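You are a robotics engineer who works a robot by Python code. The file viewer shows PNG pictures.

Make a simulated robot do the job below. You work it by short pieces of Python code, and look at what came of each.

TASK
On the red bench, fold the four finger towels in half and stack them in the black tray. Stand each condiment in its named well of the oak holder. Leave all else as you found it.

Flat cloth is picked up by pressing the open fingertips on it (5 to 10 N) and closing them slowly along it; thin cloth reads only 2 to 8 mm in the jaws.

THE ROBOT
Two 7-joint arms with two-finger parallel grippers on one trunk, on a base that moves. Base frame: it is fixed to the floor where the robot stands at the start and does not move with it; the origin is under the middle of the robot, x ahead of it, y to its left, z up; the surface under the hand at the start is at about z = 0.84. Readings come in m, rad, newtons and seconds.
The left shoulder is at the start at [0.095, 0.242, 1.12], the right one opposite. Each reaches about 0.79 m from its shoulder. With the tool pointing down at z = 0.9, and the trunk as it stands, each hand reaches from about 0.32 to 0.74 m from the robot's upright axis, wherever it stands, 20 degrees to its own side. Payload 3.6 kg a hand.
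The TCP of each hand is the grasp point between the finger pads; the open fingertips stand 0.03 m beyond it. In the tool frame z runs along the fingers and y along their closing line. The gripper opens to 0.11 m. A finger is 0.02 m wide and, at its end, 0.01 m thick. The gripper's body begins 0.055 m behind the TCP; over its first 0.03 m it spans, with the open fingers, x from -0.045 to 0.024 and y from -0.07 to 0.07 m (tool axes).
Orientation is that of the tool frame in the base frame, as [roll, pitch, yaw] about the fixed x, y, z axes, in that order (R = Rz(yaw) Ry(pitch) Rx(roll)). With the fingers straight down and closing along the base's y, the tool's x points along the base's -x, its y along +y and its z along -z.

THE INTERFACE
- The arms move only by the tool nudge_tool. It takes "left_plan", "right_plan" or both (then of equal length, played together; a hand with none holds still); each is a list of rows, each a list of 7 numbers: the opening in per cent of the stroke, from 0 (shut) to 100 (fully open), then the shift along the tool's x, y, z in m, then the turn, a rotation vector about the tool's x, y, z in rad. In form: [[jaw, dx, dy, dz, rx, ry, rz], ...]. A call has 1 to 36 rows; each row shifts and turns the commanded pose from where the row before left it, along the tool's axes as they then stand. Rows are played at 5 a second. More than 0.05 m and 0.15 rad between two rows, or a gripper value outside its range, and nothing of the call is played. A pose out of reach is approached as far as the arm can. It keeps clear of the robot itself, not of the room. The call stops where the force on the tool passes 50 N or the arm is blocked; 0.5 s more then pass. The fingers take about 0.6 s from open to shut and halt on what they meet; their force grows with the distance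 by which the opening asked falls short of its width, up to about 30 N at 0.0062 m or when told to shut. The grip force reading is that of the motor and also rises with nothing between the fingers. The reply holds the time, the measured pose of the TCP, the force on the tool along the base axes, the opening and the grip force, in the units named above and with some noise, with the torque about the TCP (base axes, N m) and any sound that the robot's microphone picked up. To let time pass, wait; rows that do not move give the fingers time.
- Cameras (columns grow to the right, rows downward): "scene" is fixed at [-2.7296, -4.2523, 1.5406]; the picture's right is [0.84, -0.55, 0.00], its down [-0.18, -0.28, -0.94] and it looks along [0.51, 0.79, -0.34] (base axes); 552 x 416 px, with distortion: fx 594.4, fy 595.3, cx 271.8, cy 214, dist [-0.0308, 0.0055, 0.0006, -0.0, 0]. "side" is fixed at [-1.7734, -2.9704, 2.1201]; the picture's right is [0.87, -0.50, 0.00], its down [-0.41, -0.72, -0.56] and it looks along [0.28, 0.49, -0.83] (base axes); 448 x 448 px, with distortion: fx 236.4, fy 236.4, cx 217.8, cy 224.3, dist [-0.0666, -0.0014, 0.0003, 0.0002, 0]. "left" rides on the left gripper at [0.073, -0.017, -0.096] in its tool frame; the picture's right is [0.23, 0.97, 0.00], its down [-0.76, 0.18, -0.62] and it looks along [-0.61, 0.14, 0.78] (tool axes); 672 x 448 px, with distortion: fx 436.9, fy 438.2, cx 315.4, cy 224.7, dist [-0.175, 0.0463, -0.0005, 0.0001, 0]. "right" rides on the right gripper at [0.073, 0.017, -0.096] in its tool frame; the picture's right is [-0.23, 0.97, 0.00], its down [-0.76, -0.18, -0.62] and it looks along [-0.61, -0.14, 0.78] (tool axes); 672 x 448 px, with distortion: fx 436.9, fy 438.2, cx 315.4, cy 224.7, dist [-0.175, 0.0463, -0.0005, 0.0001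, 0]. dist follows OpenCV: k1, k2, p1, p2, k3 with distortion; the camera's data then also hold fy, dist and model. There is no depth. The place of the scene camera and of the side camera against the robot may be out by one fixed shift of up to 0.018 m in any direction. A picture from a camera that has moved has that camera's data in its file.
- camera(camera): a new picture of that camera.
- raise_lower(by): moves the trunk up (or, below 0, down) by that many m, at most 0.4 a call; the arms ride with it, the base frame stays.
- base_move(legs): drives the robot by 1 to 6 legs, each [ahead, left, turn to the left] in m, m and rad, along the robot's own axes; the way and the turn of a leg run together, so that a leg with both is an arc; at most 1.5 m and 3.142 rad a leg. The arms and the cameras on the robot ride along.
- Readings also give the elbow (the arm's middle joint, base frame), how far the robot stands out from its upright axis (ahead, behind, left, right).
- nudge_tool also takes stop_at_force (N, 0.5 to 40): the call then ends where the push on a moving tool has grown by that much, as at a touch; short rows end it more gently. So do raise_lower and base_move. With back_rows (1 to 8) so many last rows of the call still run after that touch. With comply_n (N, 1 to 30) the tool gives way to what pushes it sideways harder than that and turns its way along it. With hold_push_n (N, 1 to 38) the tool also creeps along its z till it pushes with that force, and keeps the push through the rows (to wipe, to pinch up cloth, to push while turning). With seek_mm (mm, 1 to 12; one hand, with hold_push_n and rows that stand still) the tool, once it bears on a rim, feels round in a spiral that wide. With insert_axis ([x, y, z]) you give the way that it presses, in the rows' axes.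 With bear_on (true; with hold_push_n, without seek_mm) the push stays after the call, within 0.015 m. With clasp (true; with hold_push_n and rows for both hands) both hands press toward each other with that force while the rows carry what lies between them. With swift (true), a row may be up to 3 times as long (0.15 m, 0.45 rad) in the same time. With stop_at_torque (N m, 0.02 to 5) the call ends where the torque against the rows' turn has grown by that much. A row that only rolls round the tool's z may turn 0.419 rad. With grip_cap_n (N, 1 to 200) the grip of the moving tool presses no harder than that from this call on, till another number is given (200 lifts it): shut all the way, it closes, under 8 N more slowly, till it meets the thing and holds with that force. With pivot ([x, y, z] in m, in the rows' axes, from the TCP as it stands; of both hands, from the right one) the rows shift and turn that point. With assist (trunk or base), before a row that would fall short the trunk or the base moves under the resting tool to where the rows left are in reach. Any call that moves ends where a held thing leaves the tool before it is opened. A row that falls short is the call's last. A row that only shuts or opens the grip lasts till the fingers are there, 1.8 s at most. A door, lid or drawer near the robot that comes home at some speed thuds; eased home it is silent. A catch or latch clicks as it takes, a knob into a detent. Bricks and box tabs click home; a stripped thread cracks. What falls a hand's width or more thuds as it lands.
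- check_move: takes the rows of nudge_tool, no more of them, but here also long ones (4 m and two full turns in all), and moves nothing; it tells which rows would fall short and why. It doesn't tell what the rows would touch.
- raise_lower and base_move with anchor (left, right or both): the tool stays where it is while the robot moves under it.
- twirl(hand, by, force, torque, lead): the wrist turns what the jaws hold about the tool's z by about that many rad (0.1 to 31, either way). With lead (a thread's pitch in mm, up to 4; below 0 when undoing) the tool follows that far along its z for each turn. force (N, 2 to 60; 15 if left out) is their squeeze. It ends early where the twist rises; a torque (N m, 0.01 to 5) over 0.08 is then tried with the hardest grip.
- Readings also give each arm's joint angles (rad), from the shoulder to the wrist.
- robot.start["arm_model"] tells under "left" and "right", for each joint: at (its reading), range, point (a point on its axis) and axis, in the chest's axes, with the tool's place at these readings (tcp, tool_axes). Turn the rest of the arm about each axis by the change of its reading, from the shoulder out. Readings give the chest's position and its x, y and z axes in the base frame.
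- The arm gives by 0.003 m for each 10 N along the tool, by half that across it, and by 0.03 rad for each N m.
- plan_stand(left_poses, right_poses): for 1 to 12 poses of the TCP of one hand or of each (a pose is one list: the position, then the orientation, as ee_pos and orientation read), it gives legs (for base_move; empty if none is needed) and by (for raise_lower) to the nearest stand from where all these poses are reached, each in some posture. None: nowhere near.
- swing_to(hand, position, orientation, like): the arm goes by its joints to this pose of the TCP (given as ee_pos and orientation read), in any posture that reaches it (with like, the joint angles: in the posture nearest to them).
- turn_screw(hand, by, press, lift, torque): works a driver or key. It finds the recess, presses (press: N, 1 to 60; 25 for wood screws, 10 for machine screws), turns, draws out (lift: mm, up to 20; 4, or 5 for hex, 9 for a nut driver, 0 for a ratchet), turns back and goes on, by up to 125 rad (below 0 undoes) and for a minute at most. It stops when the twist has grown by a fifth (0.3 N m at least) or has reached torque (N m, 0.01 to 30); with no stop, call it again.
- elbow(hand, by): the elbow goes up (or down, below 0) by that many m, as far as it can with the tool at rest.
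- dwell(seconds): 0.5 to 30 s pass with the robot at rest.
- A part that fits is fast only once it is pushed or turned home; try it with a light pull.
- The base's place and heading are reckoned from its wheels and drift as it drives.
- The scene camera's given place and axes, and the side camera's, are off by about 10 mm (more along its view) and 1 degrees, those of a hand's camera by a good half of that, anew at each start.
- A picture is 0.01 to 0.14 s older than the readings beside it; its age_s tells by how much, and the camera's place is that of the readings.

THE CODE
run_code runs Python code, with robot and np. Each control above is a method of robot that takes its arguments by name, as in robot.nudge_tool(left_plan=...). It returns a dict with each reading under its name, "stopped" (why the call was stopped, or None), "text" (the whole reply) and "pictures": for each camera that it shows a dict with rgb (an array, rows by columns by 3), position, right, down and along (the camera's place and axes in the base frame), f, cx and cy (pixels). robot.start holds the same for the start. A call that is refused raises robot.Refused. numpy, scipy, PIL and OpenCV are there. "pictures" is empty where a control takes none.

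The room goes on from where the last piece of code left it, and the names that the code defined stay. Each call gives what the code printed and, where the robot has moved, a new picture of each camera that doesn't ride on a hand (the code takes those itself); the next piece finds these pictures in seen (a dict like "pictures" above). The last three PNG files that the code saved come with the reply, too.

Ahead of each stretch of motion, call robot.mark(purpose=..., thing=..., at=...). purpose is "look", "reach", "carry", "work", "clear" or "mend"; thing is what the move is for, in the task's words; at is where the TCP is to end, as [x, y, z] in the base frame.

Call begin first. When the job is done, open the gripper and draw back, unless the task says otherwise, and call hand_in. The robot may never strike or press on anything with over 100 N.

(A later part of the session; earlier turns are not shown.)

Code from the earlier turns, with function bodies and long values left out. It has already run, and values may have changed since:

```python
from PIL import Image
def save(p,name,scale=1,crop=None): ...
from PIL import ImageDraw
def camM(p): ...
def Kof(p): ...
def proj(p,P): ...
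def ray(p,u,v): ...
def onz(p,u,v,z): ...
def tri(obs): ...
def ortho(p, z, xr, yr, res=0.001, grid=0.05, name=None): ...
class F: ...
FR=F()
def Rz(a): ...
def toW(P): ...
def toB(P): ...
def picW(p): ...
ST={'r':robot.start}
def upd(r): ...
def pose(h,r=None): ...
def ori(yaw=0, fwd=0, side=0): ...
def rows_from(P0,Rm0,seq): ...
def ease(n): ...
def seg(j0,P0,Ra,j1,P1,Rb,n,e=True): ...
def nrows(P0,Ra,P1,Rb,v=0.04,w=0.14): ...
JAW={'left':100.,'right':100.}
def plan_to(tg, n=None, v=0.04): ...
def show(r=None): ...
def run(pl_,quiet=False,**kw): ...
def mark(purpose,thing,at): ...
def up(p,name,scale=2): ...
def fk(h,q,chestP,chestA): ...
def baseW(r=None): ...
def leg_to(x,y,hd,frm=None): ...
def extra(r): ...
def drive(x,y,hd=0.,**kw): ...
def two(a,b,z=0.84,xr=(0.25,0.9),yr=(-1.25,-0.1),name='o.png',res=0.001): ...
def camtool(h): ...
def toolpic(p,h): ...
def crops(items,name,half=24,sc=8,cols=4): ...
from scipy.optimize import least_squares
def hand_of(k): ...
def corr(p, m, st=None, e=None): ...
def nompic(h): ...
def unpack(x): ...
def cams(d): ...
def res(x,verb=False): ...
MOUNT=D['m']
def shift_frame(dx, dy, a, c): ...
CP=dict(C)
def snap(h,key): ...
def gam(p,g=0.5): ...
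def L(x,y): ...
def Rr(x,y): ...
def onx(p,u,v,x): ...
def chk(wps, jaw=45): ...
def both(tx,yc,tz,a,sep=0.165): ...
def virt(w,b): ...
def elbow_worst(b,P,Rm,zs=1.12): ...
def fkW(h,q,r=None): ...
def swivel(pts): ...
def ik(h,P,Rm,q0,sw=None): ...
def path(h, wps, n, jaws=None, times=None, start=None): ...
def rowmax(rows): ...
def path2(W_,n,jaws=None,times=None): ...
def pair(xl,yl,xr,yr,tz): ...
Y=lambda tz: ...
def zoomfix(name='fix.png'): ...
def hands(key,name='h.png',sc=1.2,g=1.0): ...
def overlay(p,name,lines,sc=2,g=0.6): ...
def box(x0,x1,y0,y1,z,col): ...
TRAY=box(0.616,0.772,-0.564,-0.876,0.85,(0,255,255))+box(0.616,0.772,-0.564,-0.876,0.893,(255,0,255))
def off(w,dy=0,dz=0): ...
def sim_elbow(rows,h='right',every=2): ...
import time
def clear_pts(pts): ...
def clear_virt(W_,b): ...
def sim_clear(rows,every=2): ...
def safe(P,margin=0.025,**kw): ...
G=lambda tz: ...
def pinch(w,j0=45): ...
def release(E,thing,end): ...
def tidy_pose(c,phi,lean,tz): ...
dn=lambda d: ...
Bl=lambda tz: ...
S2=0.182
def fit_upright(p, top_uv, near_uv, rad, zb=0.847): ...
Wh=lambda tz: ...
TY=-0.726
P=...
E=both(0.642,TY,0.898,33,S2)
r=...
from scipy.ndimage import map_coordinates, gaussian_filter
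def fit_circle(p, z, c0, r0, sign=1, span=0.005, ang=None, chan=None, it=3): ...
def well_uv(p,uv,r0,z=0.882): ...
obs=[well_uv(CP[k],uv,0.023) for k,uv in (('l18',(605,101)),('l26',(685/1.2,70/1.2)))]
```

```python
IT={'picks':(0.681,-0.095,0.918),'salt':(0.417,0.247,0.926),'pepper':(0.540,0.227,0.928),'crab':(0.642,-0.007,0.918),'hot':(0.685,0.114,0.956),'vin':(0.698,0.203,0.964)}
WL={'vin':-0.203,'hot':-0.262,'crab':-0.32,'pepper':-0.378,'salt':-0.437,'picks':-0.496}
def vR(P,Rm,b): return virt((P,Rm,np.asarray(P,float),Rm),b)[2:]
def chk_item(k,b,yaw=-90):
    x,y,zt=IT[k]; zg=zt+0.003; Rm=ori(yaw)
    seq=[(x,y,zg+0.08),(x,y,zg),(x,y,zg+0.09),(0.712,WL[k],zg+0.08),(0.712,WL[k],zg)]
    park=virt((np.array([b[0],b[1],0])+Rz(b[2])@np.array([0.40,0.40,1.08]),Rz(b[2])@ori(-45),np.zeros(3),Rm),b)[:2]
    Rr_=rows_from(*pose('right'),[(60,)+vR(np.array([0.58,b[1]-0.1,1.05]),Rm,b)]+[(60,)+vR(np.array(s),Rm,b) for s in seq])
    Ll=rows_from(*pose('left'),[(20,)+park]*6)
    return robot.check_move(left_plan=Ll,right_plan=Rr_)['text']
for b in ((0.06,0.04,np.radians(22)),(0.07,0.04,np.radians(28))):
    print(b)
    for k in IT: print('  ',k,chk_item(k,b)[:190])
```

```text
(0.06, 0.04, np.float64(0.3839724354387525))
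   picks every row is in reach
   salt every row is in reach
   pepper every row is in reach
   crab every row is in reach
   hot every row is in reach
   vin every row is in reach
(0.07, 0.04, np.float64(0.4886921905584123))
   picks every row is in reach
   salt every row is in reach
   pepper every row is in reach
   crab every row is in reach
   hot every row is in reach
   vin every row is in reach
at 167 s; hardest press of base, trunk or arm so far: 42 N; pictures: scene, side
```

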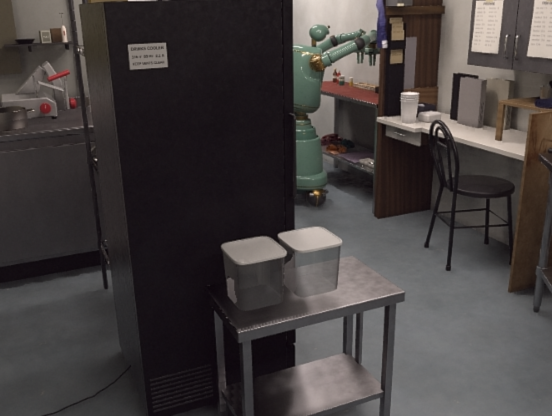

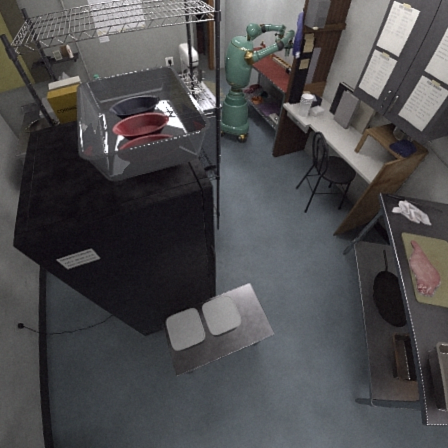

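```python
q=corr(nompic('right'),MOUNT['right'])
for uv in ((1170,535),(1297,735),(1280,775),(1344,815)): print(uv,onx(q,uv[0]/2,uv[1]/2,0.024))
mark('reach','condiments',[0.59,0.21,1.10])
drive(0.058,0.04,np.radians(22))
a=snap('left','l39'); b=snap('right','r39')
up(gam(a,.8),'a.png',2); up(gam(b,.8),'b.png',2); zoomfix()
```

```text
(1170, 535) [ 0.024   0.0539 -0.0558]
(1297, 735) [ 0.024   0.0543 -0.0737]
(1280, 775) [ 0.024  0.052 -0.076]
(1344, 815) [ 0.024   0.0542 -0.0791]
t 170.5 stopped None base [0.0669, 0.0116, 0.232] out [0.62, 0.3, 0.44, 0.34] chest [0.136 0.057 1.12 ] travel [-0.233, 0.53]
left [0.4862 0.3471 1.1007] z [-0.004 -0.004 -1.   ] y [ 0.779  0.627 -0.006] F [ 0.3 -0.4  0.5] w 0.0211 g 0.1 elb [0.253 0.511 1.233] q [2.217, 0.541, -1.614, 1.6, 2.704, -2.157, 0.564]
right [0.5961 0.1922 1.0997] z [ 0.006  0.003 -1.   ] y [0.778 0.628 0.007] F [-0.2 -0.3 -0.2] w 0.0206 g 0.0 elb [ 0.515 -0.083  1.248] q [2.236, 0.187, -1.716, 1.206, -1.838, 2.059, -1.557]
  >> ['hardest press of base, trunk or arm so far: 42 N', 'stops so far: 1']
baseW [0.0629 0.0288 0.3801]
at 171 s; hardest press of base, trunk or arm so far: 42 N; pictures: scene, side, a.png, b.png, fix.png
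```

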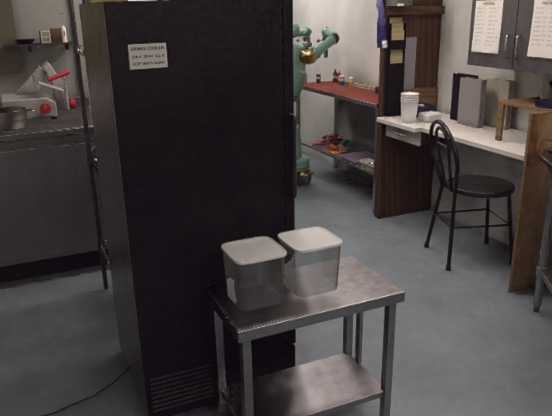

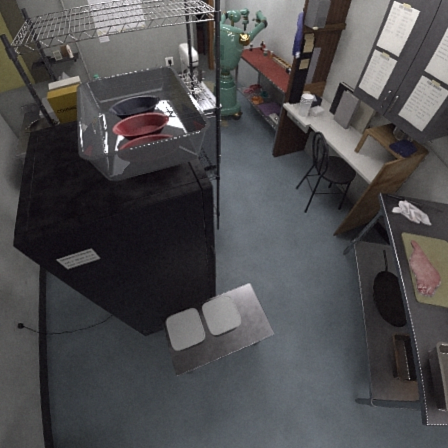

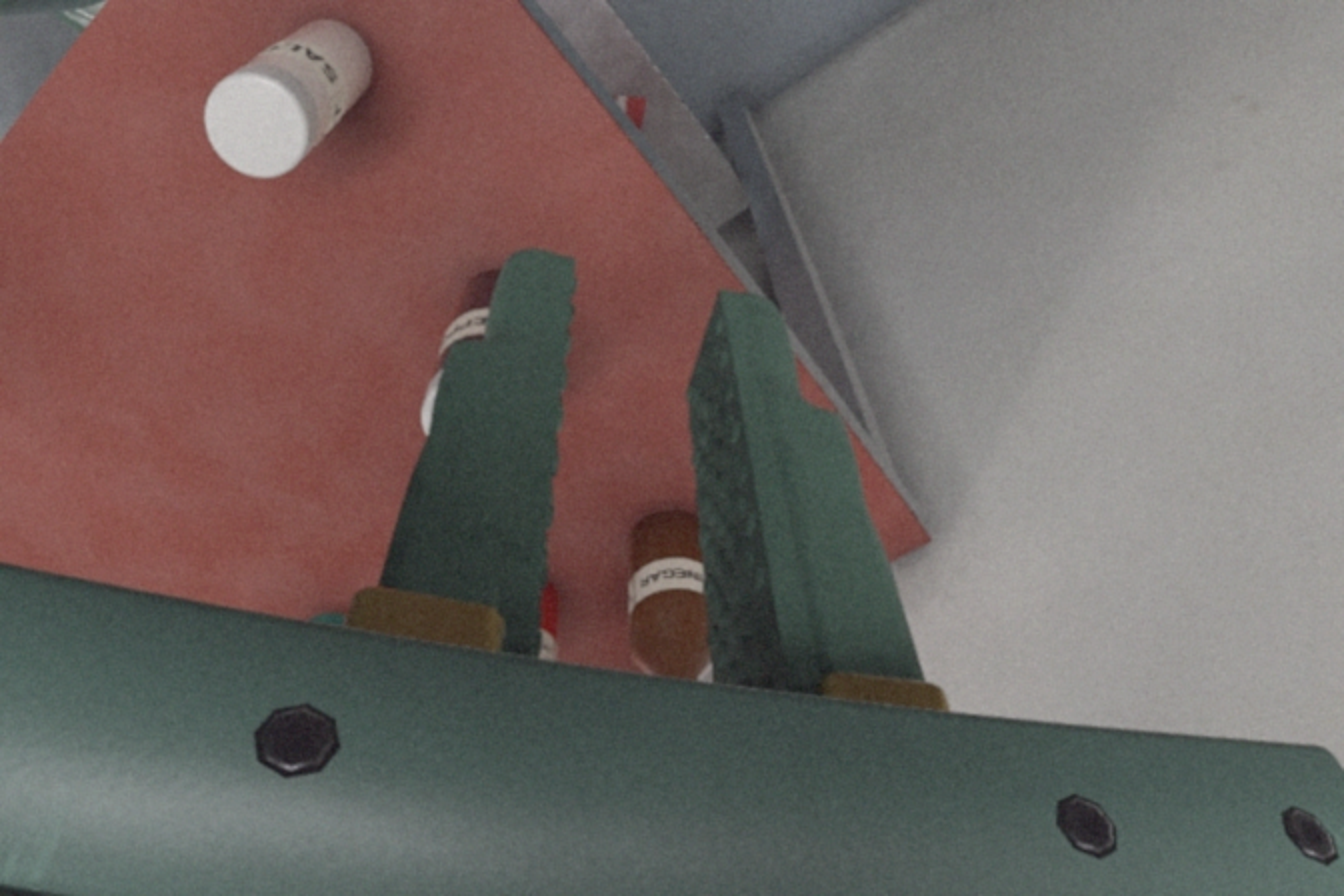

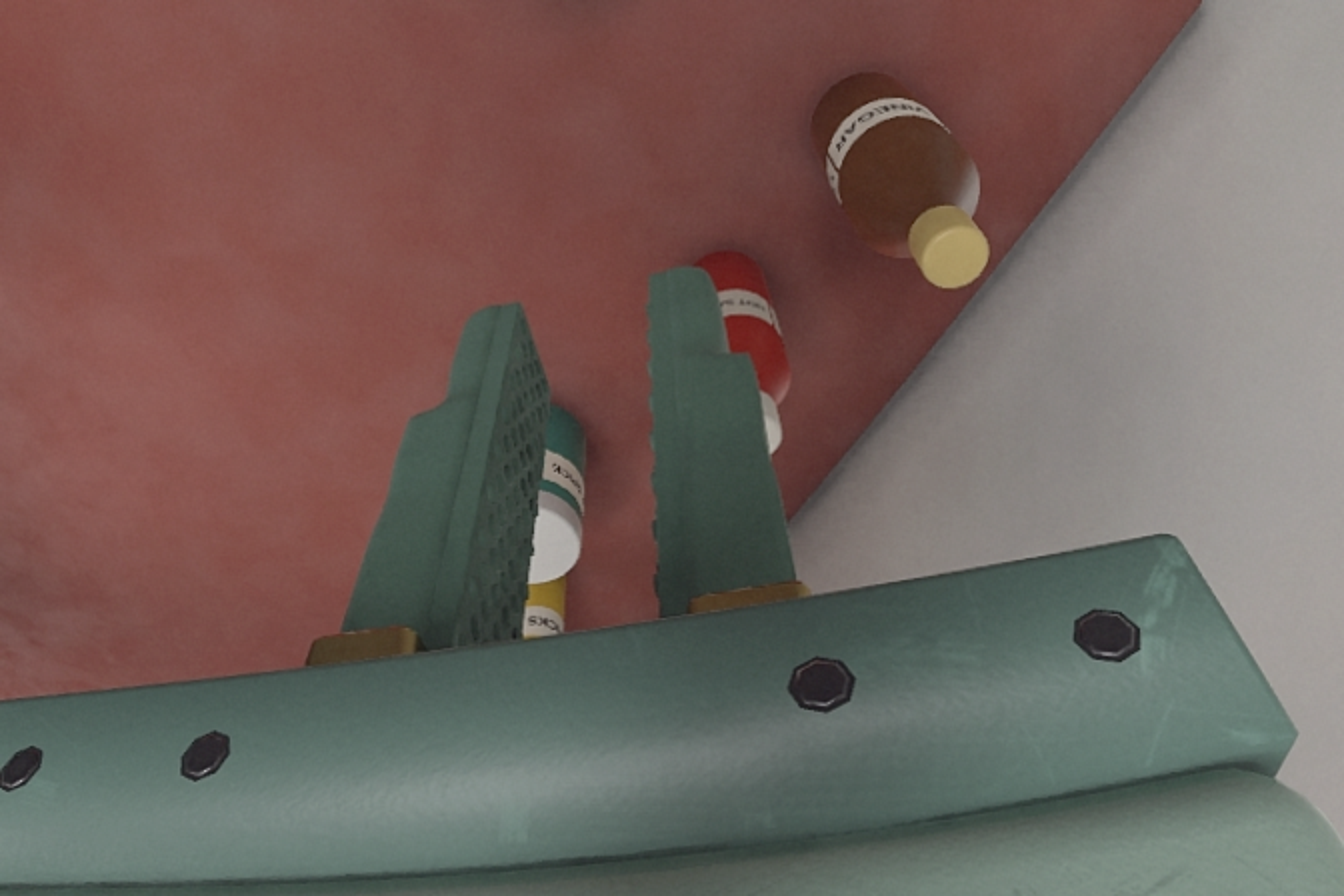

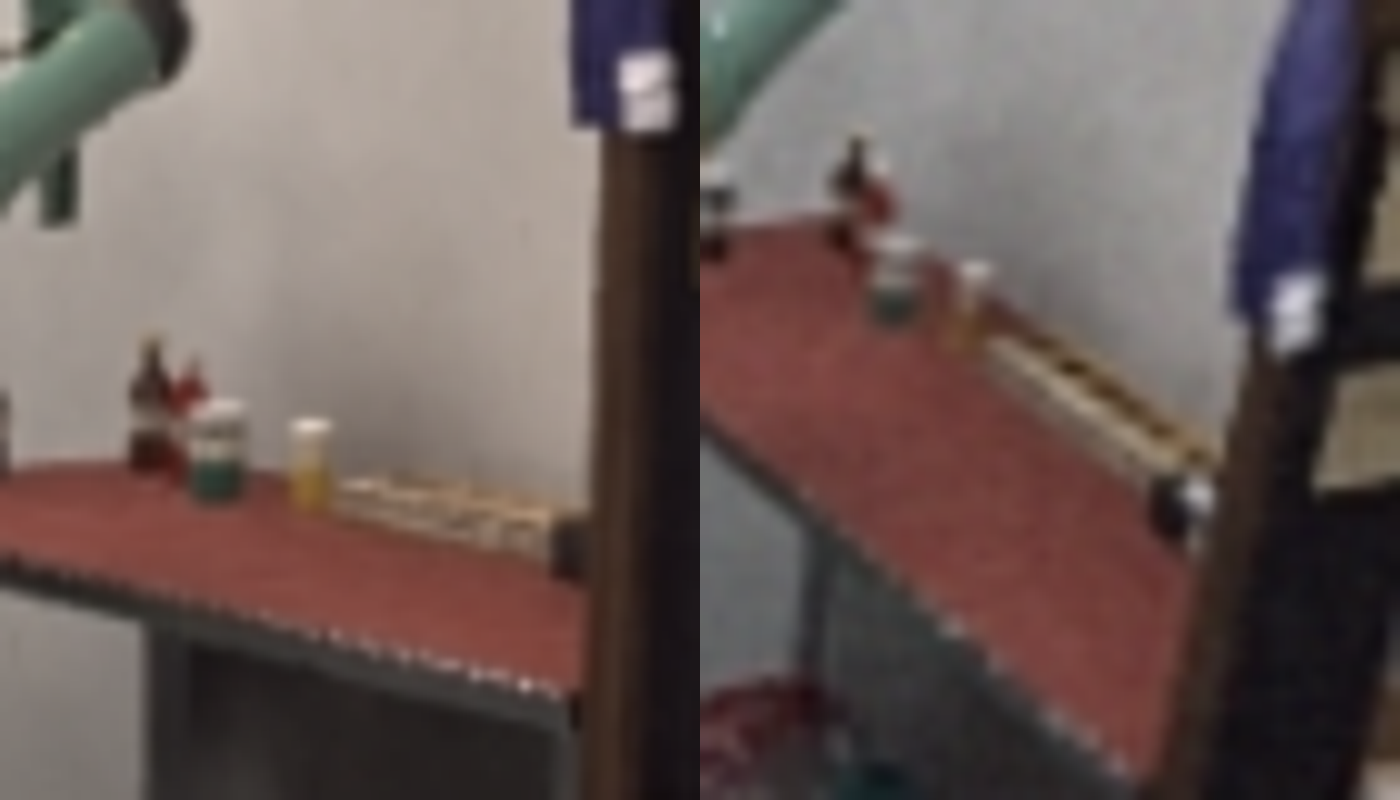

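```python
print('salt',fit_upright(CP['l39'],(257/2,123/2),(352/2,26/2),0.015), 'vin',fit_upright(CP['r39'],(954/2,255/2),(847/2,77/2),0.021))
print('salt top',fit_circle(CP['l39'],0.926,onz(CP['l39'],257/2,123/2,0.926)[:2],0.016,sign=-1,span=0.003), fit_circle(CP['l0'],0.926,(0.417,0.2476),0.016,sign=-1,span=0.003))
print('vin top',onz(CP['r39'],954/2,255/2,0.964),onz(CP['l1'],1247/2,350/2,0.964))
for k,uv in (('l39',(931,541)),('l39',(520,0)),('l39',(0,140)),('l39',(108,0)),('r39',(1202,0)),('r39',(790,520))): print(k,onz(CP[k],uv[0]/2,uv[1]/2,0.847))
print('l0 corner',onz(CP['l0'],810/2,44/2,0.847))
for k,nm,c,z,r0 in (('l0','pepper',(0.5385,0.2278),0.928,0.02),('l34','crab',None,0.918,0.023),('r31','picks',None,0.918,0.013)):
    if c is None: c=onz(CP[k],*{'crab':(558/1.2,245/1.2),'picks':(1021/2,57/2)}[nm],z)[:2]
    print(nm,fit_circle(CP[k],z,c,r0,sign=-1,span=0.004))
```

```text
salt (array([0.4151, 0.2498]), array([0.4203, 0.2494, 0.9276])) vin (array([0.7039, 0.2137]), array([0.7015, 0.2079, 0.9675]))
salt top (array([0.4204, 0.2473]), np.float64(0.016740603085357415), 0.9777777777777777, 90) (array([0.4177, 0.2474]), np.float64(0.01662486792322043), 0.9195402298850575, 87)
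vin top [0.7035 0.2071 0.964 ] [0.6976 0.2035 0.964 ]
l39 [0.7933 0.3149 0.847 ]
l39 [0.451  0.3199 0.847 ]
l39 [0.3428 0.1134 0.847 ]
l39 [0.3445 0.1992 0.847 ]
r39 [0.794  0.3195 0.847 ]
r39 [0.7912 0.0088 0.847 ]
l0 corner [0.3399 0.3163 0.847 ]
pepper (array([0.5431, 0.2272]), np.float64(0.020858432067805976), 0.9431818181818182, 88)
crab (array([ 0.6449, -0.0102]), np.float64(0.024879435464581594), 0.8831168831168831, 77)
picks (array([ 0.6844, -0.0955]), np.float64(0.01432832235453422), 0.8870967741935484, 62)
at 171 s; hardest press of base, trunk or arm so far: 42 N; pictures: none, as the robot has not moved
```

```python
RV=ori(-90)
IT={'picks':(0.686,-0.095,0.918,0.014),'salt':(0.4215,0.248,0.926,0.0165),'pepper':(0.544,0.228,0.928,0.0205),'crab':(0.647,-0.007,0.918,0.0245),'hot':(0.690,0.115,0.956,0.0185),'vin':(0.703,0.206,0.964,0.0225)}
WR={'vin':0.024,'hot':0.020,'crab':0.026,'pepper':0.022,'salt':0.018,'picks':0.0157}
NAME={'picks':'picks','salt':'salt','pepper':'pepper','crab':'crab spice','hot':'hot sauce','vin':'vinegar'}
jaw_for=lambda w:float(np.clip(w/0.11*100,0,100))
k='picks'; x,y,zt,rad=IT[k]
pre=np.array([x,y,zt+0.05])
n=14
P={'right_plan':path('right',[(np.array([x-0.01,y+0.03,1.04]),ori(-86)),(pre,RV)],n,[jaw_for(2*rad+0.03)]*2),
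   'left_plan':path('left',[(np.array([0.33,0.56,1.07]),pose('left')[1])],n,[JAW['left']])}
print(rowmax(P['right_plan']),rowmax(P['left_plan']))
mark('reach','picks',pre)
r=safe(P)
if r:
    b=snap('right','r40'); up(b,'b.png',2)
```

```text
(0.0329, 0.0738) (0.0243, 0.0)
t 173.7 stopped None base [0.0669, 0.0117, 0.232] out [0.6, 0.3, 0.6, 0.56] chest [0.135 0.058 1.12 ] travel [-0.233, 0.53]
left [0.3293 0.561  1.0698] z [-0.002 -0.004 -1.   ] y [ 0.779  0.627 -0.005] F [ 0.4 -0.1  0.2] w 0.0211 g 0.1 elb [0.058 0.599 1.166] q [2.239, 1.274, -1.642, 1.859, 2.724, -2.403, 0.262]
right [ 0.6853 -0.0945  0.9676] z [-0.002 -0.002 -1.   ] y [ 1.     0.    -0.002] F [-0.4 -0.4  0. ] w 0.0576 g 0.0 elb [ 0.505 -0.321  1.166] q [2.089, 1.0, -1.857, 1.653, -2.0, 1.857, -1.157]
  >> ["left joints allow a turn about the tool's z of: [3.491, -3.142]", "right joints allow a turn about the tool's z of: [4.538, -1.92]", 'hardest press of base, trunk or arm so far: 42 N', 'stops so far: 1']
at 174 s; hardest press of base, trunk or arm so far: 42 N; pictures: scene, side, b.png
```

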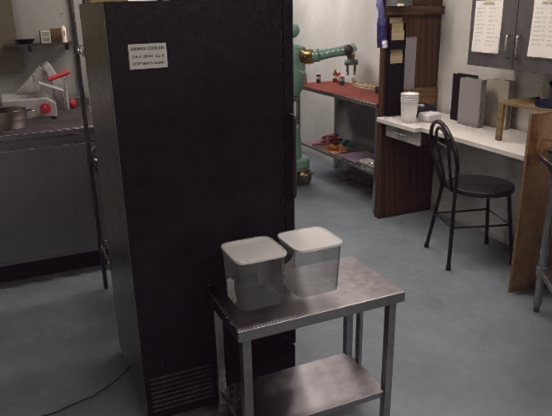

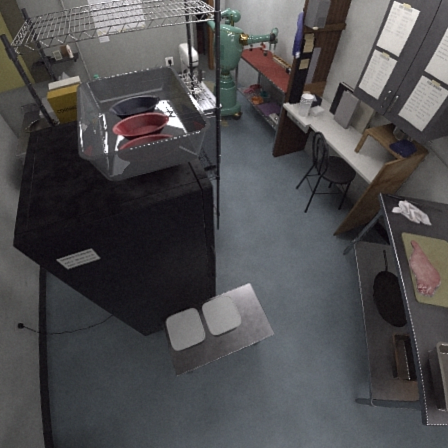

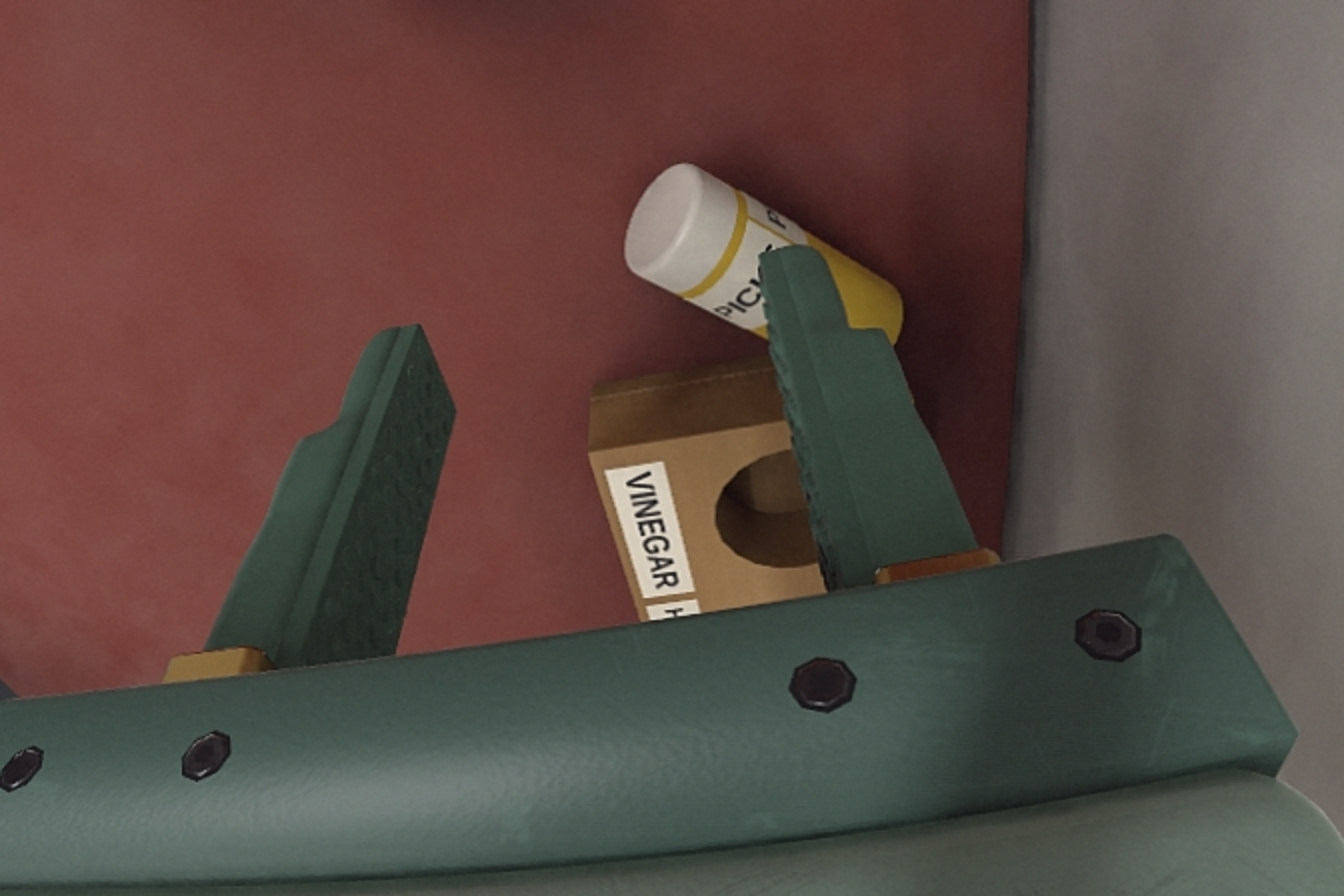

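```python
b=snap('right','r41'); up(gam(b,.8),'b.png',2); zoomfix()
ortho(gam(b,.8),0.861,(0.60,0.82),(-0.25,-0.02),res=0.0003,grid=0.01,name='o.png')
print(ST['r']['text'])
```

```text
time: 173.7
left_ee_pos: [0.409, 0.4986, 1.0698]
left_orientation: [-3.137, 0.002, 2.1]
left_wrist_force: [0.4, -0.2, 0.2]
left_moment: [0.02, 0.06, 0.0]
left_grip_width: 0.0211
left_grasp_force: 0.1
left_joint angles: [2.239, 1.274, -1.642, 1.859, 2.724, -2.403, 0.262]
left_elbow: [0.1459, 0.5762, 1.166]
right_ee_pos: [0.6643, -0.2022, 0.9676]
right_orientation: [-3.14, 0.002, 1.423]
right_wrist_force: [-0.4, -0.3, 0.0]
right_moment: [0.05, -0.04, 0.0]
right_grip_width: 0.0576
right_grasp_force: 0.0
right_joint angles: [2.089, 1.0, -1.857, 1.653, -2.0, 1.857, -1.157]
right_elbow: [0.453, -0.3999, 1.166]
left joints allow a turn about the tool's z of: [3.491, -3.142]
right joints allow a turn about the tool's z of: [4.538, -1.92]
trunk travel left (down, up): [-0.233, 0.53]
robot x, y, heading: [0.0669, 0.0117, 0.232]
stands out: [0.6, 0.3, 0.6, 0.56]
chest position: [0.1429, 0.0301, 1.1199]
chest axes: [[0.9513, 0.2214, -0.2143], [-0.2267, 0.974, 0.0], [0.2087, 0.0486, 0.9768]]
hardest press of base, trunk or arm so far: 42 N
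stops so far: 1
at 174 s; hardest press of base, trunk or arm so far: 42 N; pictures: b.png, fix.png, o.png
```

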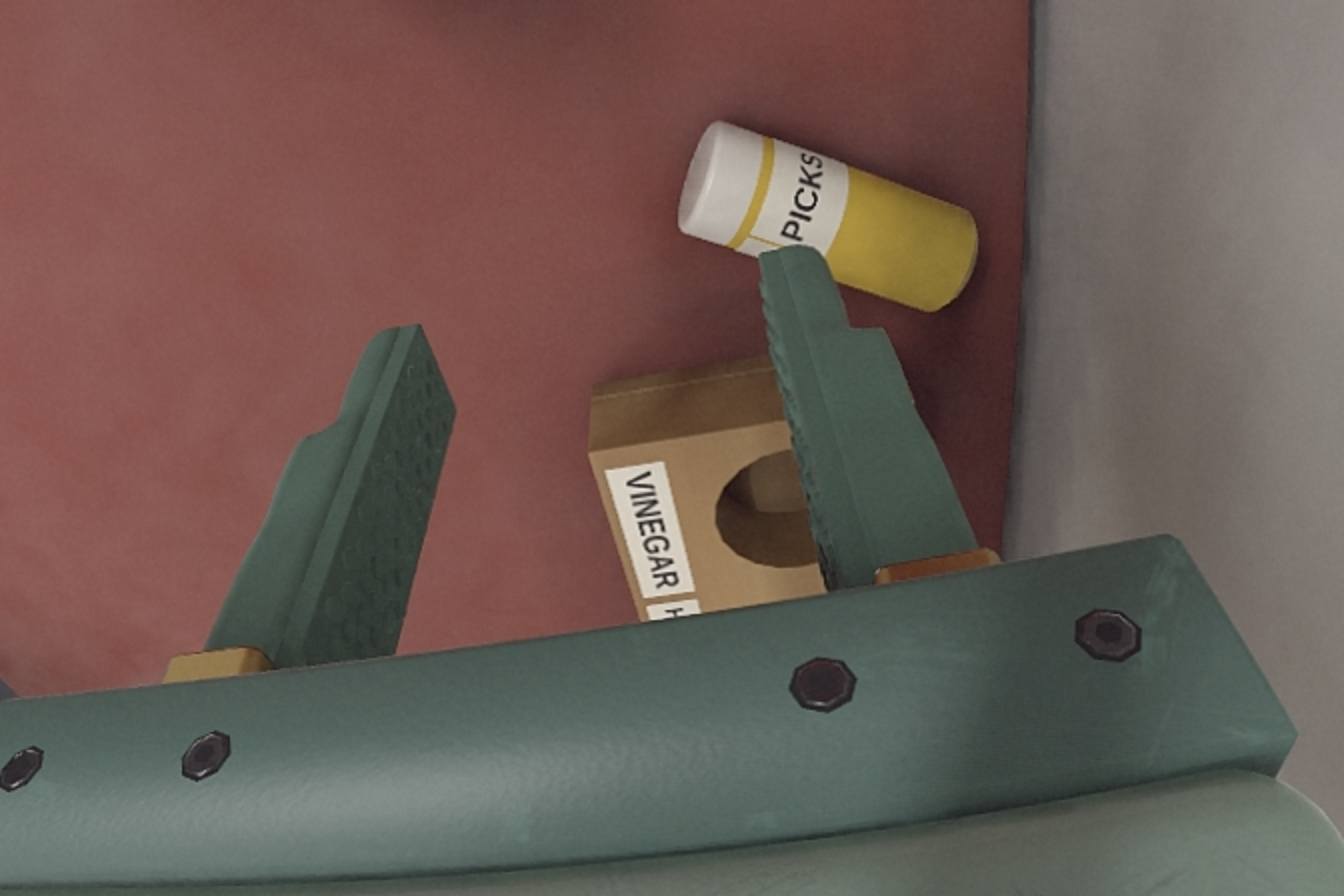

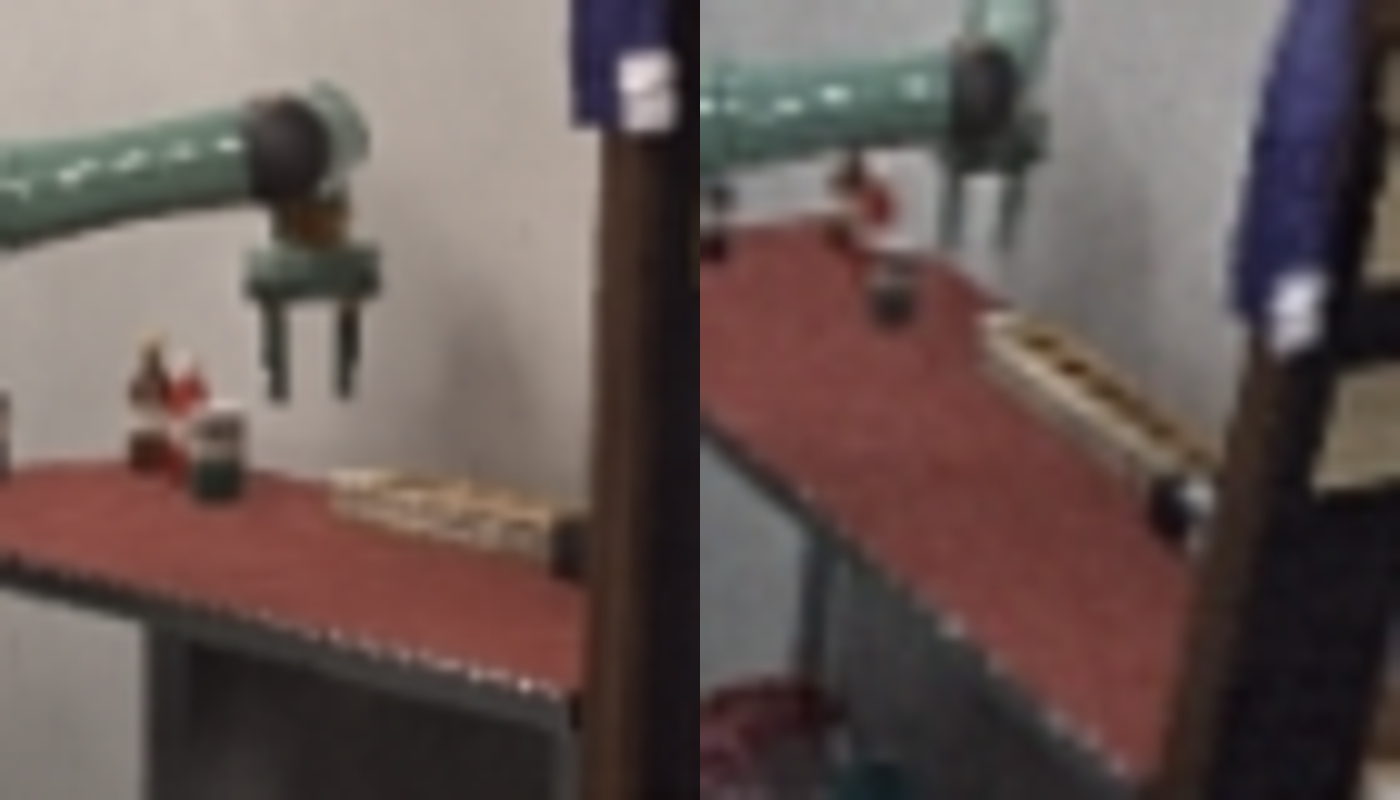

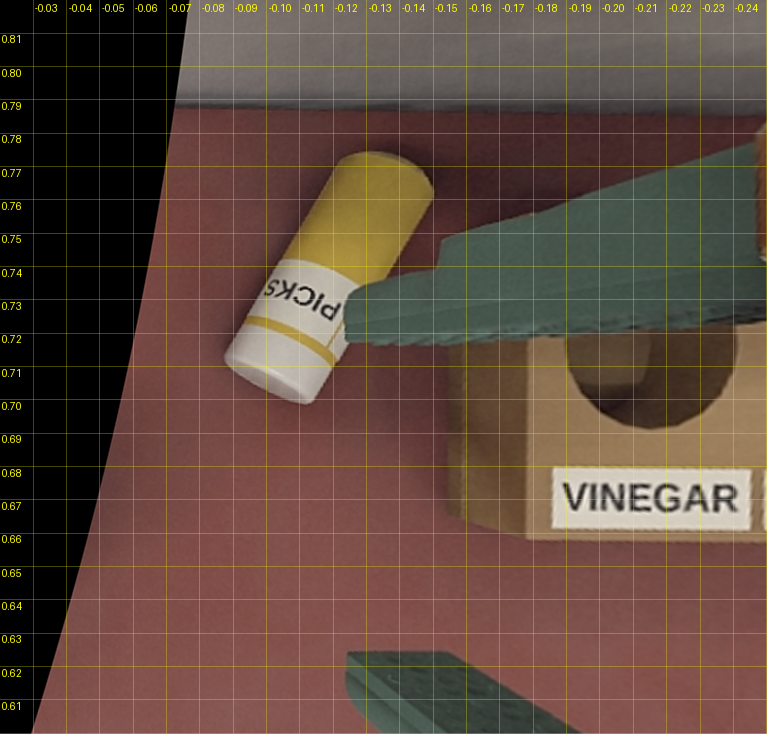

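```python
r=upd(robot.dwell(seconds=1.0)); show(r); extra(r)
b=snap('right','r42'); time.sleep(0.5); b2=snap('right','r43')
print(np.abs(b['rgb'].astype(float)-b2['rgb']).mean(2).max())
up(gam(b2,.8),'b.png',2); zoomfix()
ortho(gam(b2,.8),0.861,(0.60,0.82),(-0.25,-0.02),res=0.0003,grid=0.01,name='o.png')
```

```text
t 174.9 stopped None base [0.0669, 0.0117, 0.232] out [0.6, 0.3, 0.6, 0.56] chest [0.135 0.058 1.12 ] travel [-0.233, 0.53]
left [0.3292 0.561  1.0694] z [-0.004 -0.004 -1.   ] y [ 0.779  0.627 -0.006] F [0.4 0.1 0.6] w 0.0211 g 0.0 elb [0.058 0.599 1.166] q [2.239, 1.274, -1.642, 1.861, 2.723, -2.403, 0.262]
right [ 0.6852 -0.0942  0.968 ] z [-0.002 -0.003 -1.   ] y [ 1.     0.    -0.002] F [-0.2 -0.1  0.2] w 0.0576 g 0.0 elb [ 0.505 -0.321  1.166] q [2.091, 1.0, -1.857, 1.653, -2.0, 1.857, -1.159]
  >> ['hardest press of base, trunk or arm so far: 42 N', 'stops so far: 1']
16.0
at 175 s; hardest press of base, trunk or arm so far: 42 N; pictures: scene, side, b.png, fix.png, o.png
```

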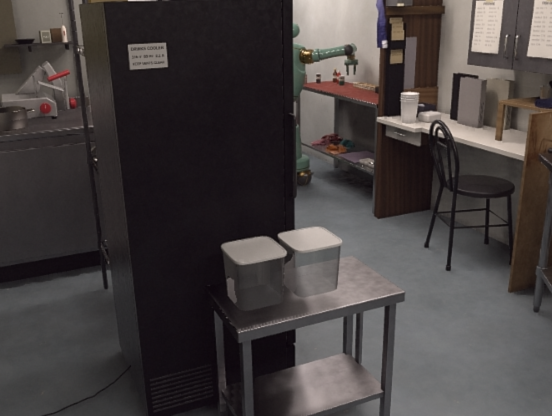

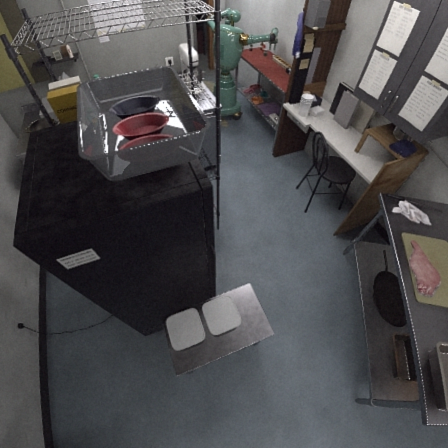

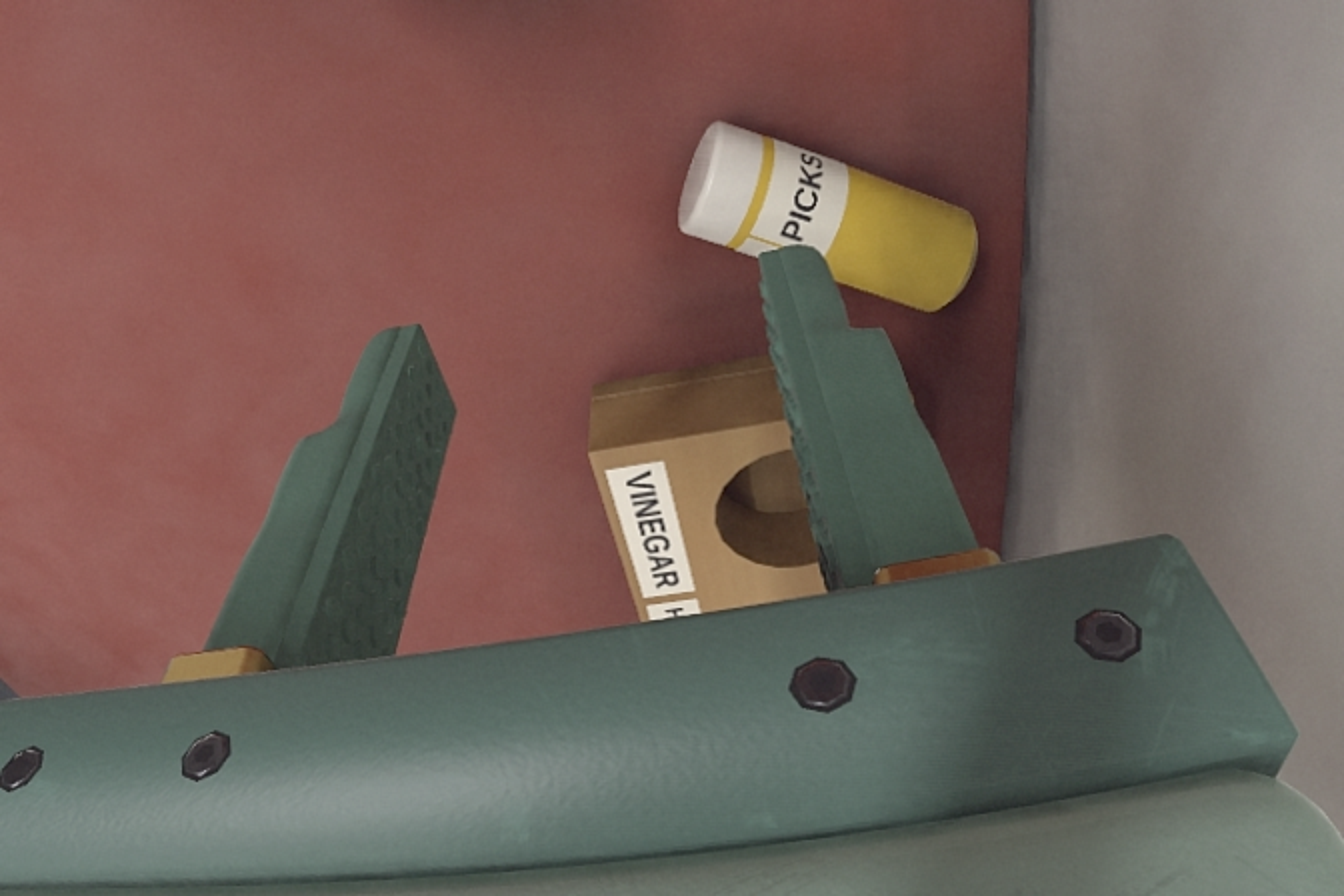

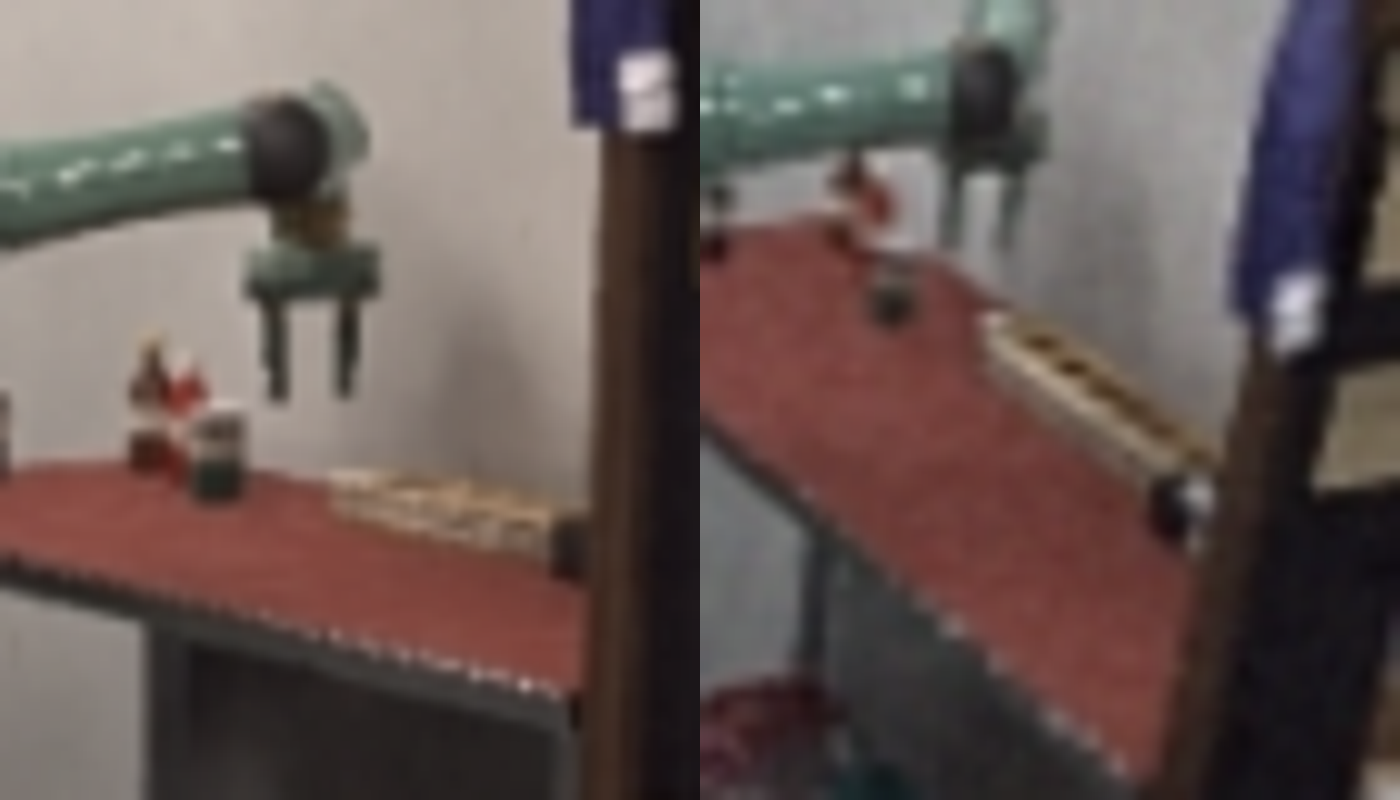

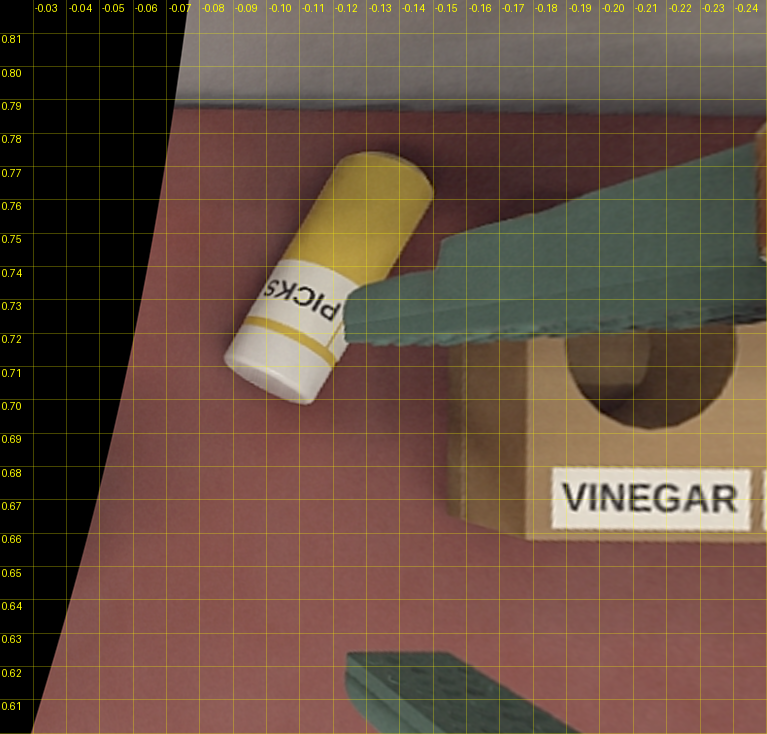

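```python
def rgo(wps,n,jaws=None,times=None,**kw):
    P={'right_plan':path('right',wps,n,jaws,times)}; m=rowmax(P['right_plan'])
    if m[0]>0.05 or m[1]>0.15: print('rows too long',m); return None
    return safe(P,quiet=True,**kw)
def brief(r):
    if r is None: return
    P,Rm=pose('right'); print('t',r['time'],r['stopped'],'P',P,'z',Rm[:,2],'y',Rm[:,1],'F',np.asarray(r['right_wrist_force'])@Rz(FR.th),'w',r['right_grip_width'],'g',r['right_grasp_force'])
    ex=[l for l in r['text'].split('\n') if not any(l.startswith(k) for k in ('time','left','right_','right joints','trunk travel','robot x','stands out','chest','hardest','stops so'))]
    if ex: print('  >>',ex)
def circ(c,r,z,col,n=72):
    a=np.linspace(0,2*np.pi,n); return np.c_[c[0]+r*np.cos(a),c[1]+r*np.sin(a),np.full(n,z)],col
def ov(p,name,items,crop=(150,0,520,340),sc=3.5,g=0.7):
    im=Image.fromarray(gam(p,g)['rgb']).crop(crop); im=im.resize((int(im.width*sc),int(im.height*sc)),Image.BICUBIC); d=ImageDraw.Draw(im)
    for X,col in items:
        for u,v in (proj(p,X)+0.5-crop[:2])*sc:
            d.ellipse([u-1,v-1,u+1,v+1],fill=col)
    im.save(name)
k='crab'; x,y,zt,rad=IT[k]
pre=np.array([x,y,zt+0.062])
mark('reach','crab spice',pre)
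r=rgo([(np.array([0.665,-0.055,0.99]),RV),(pre,RV)],7,[jaw_for(2*rad+0.026)]*2); brief(r)
b=snap('right','r44'); f=fit_circle(b,zt,(x,y),rad,sign=-1,span=0.006); print(f)
ov(b,'b.png',[circ(f[0],f[1],zt,(0,255,255)),circ(f[0],f[1],0.847,(255,0,255))],crop=(150,0,600,340),sc=3)
```

```text
t 176.9 None P [ 0.6472 -0.0067  0.9806] z [ 0.0006  0.     -1.    ] y [1.     0.0013 0.0006] F [-0.0694 -0.2126 -0.1   ] w 0.0756 g 0.0
(array([ 0.6473, -0.0036]), np.float64(0.02627669922282619), 0.5777777777777777, 90)
at 177 s; hardest press of base, trunk or arm so far: 42 N; pictures: scene, side, b.png
```

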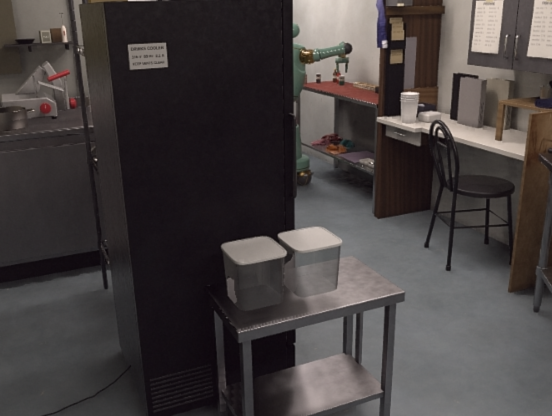

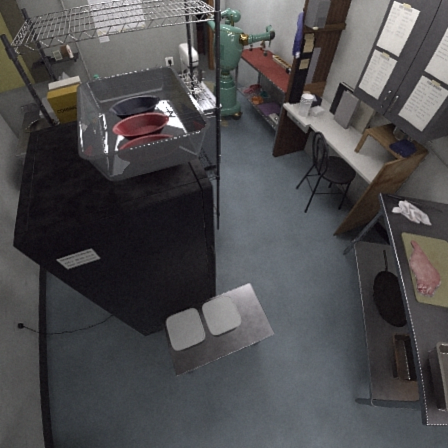

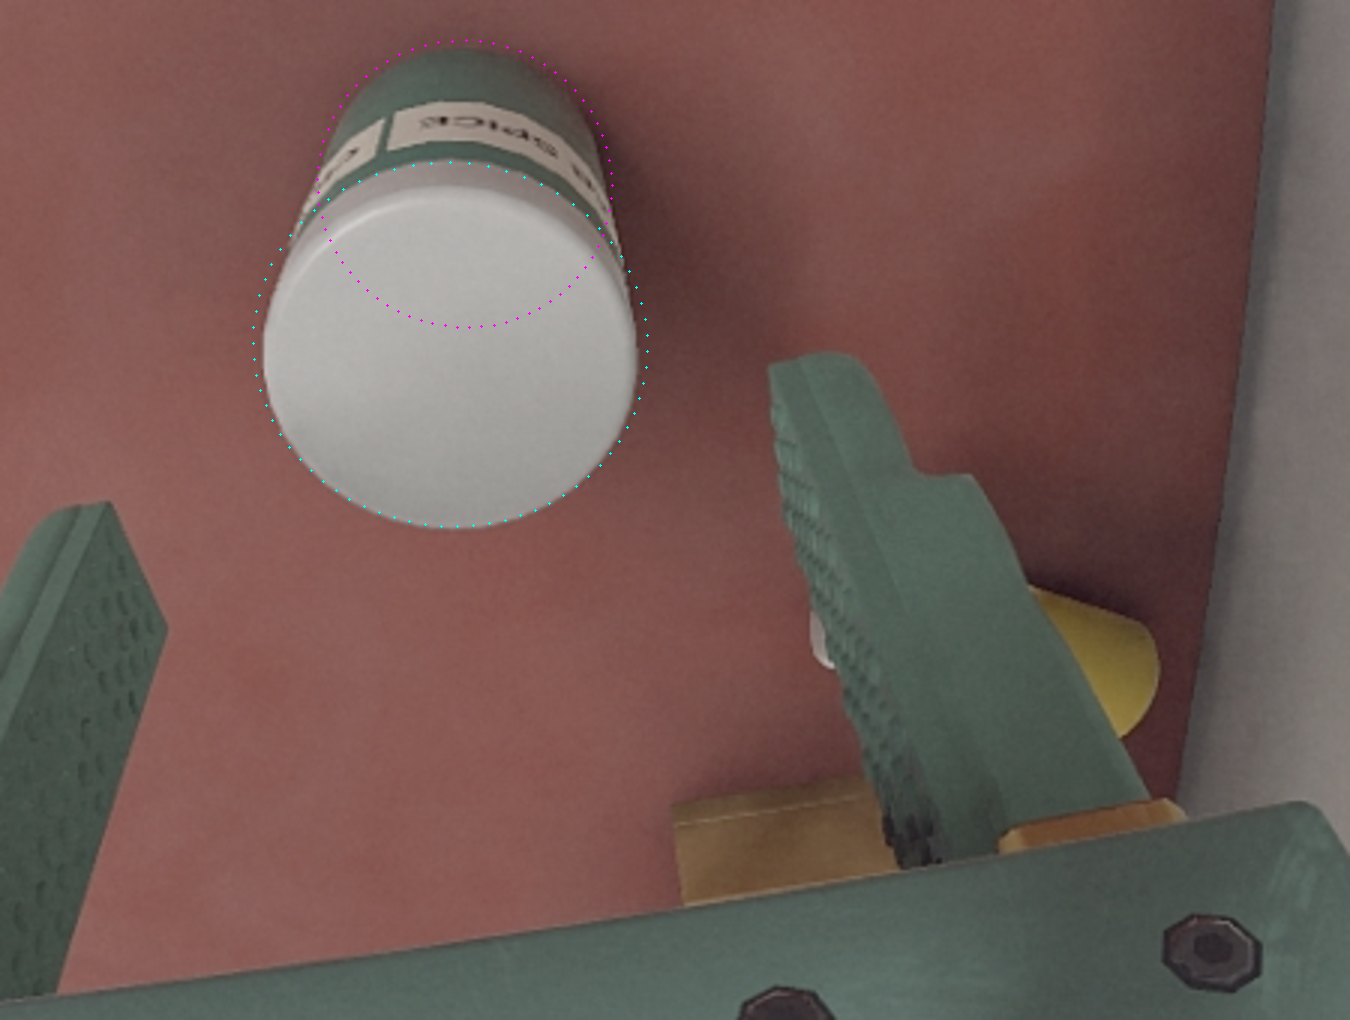

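```python
FAR=np.arange(175,366,4)
f=fit_circle(b,zt,(0.6473,-0.0054),0.0247,sign=-1,span=0.002,ang=FAR); print(f)
def grasp(c,zg,w_open,n=6):
    r=rgo([(np.array([c[0],c[1],zg]),RV)],n,[jaw_for(w_open)]); brief(r)
    if r is None or r['stopped']: return None
    r=run({'right_plan':[[0,0,0,0,0,0,0]]*2},quiet=True,grip_cap_n=12); brief(r); return r
mark('reach','crab spice',[f[0][0],f[0][1],0.921])
r=grasp(f[0],0.921,0.072)
b=snap('right','r45'); Pg=pose('right')[0]
f2=fit_circle(b,zt,f[0],f[1],sign=-1,span=0.002,ang=np.arange(215,326,3)); print(f2)
ov(b,'b.png',[circ(f[0],f[1],zt,(0,255,255)),circ(f[0],0.024,0.847,(255,0,255))],crop=(120,0,520,340),sc=3)
```

```text
(array([ 0.6468, -0.0051]), np.float64(0.025074201957905957), 1.0, 48)
t 178.4 None P [ 0.6468 -0.005   0.9199] z [ 0.0004  0.002  -1.    ] y [1.     0.0003 0.0004] F [-0.0989 -0.0148  0.    ] w 0.0727 g 0.1
t 180.4 None P [ 0.6464 -0.005   0.9204] z [-0.0016 -0.002  -1.    ] y [ 1.     -0.0007 -0.0016] F [-0.7617 -0.3159  1.    ] w 0.0492 g 11.3
(array([ 0.6465, -0.0069]), np.float64(0.02437407500304898), 0.9428571428571428, 35)
at 180 s; hardest press of base, trunk or arm so far: 42 N; pictures: scene, side, b.png
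```

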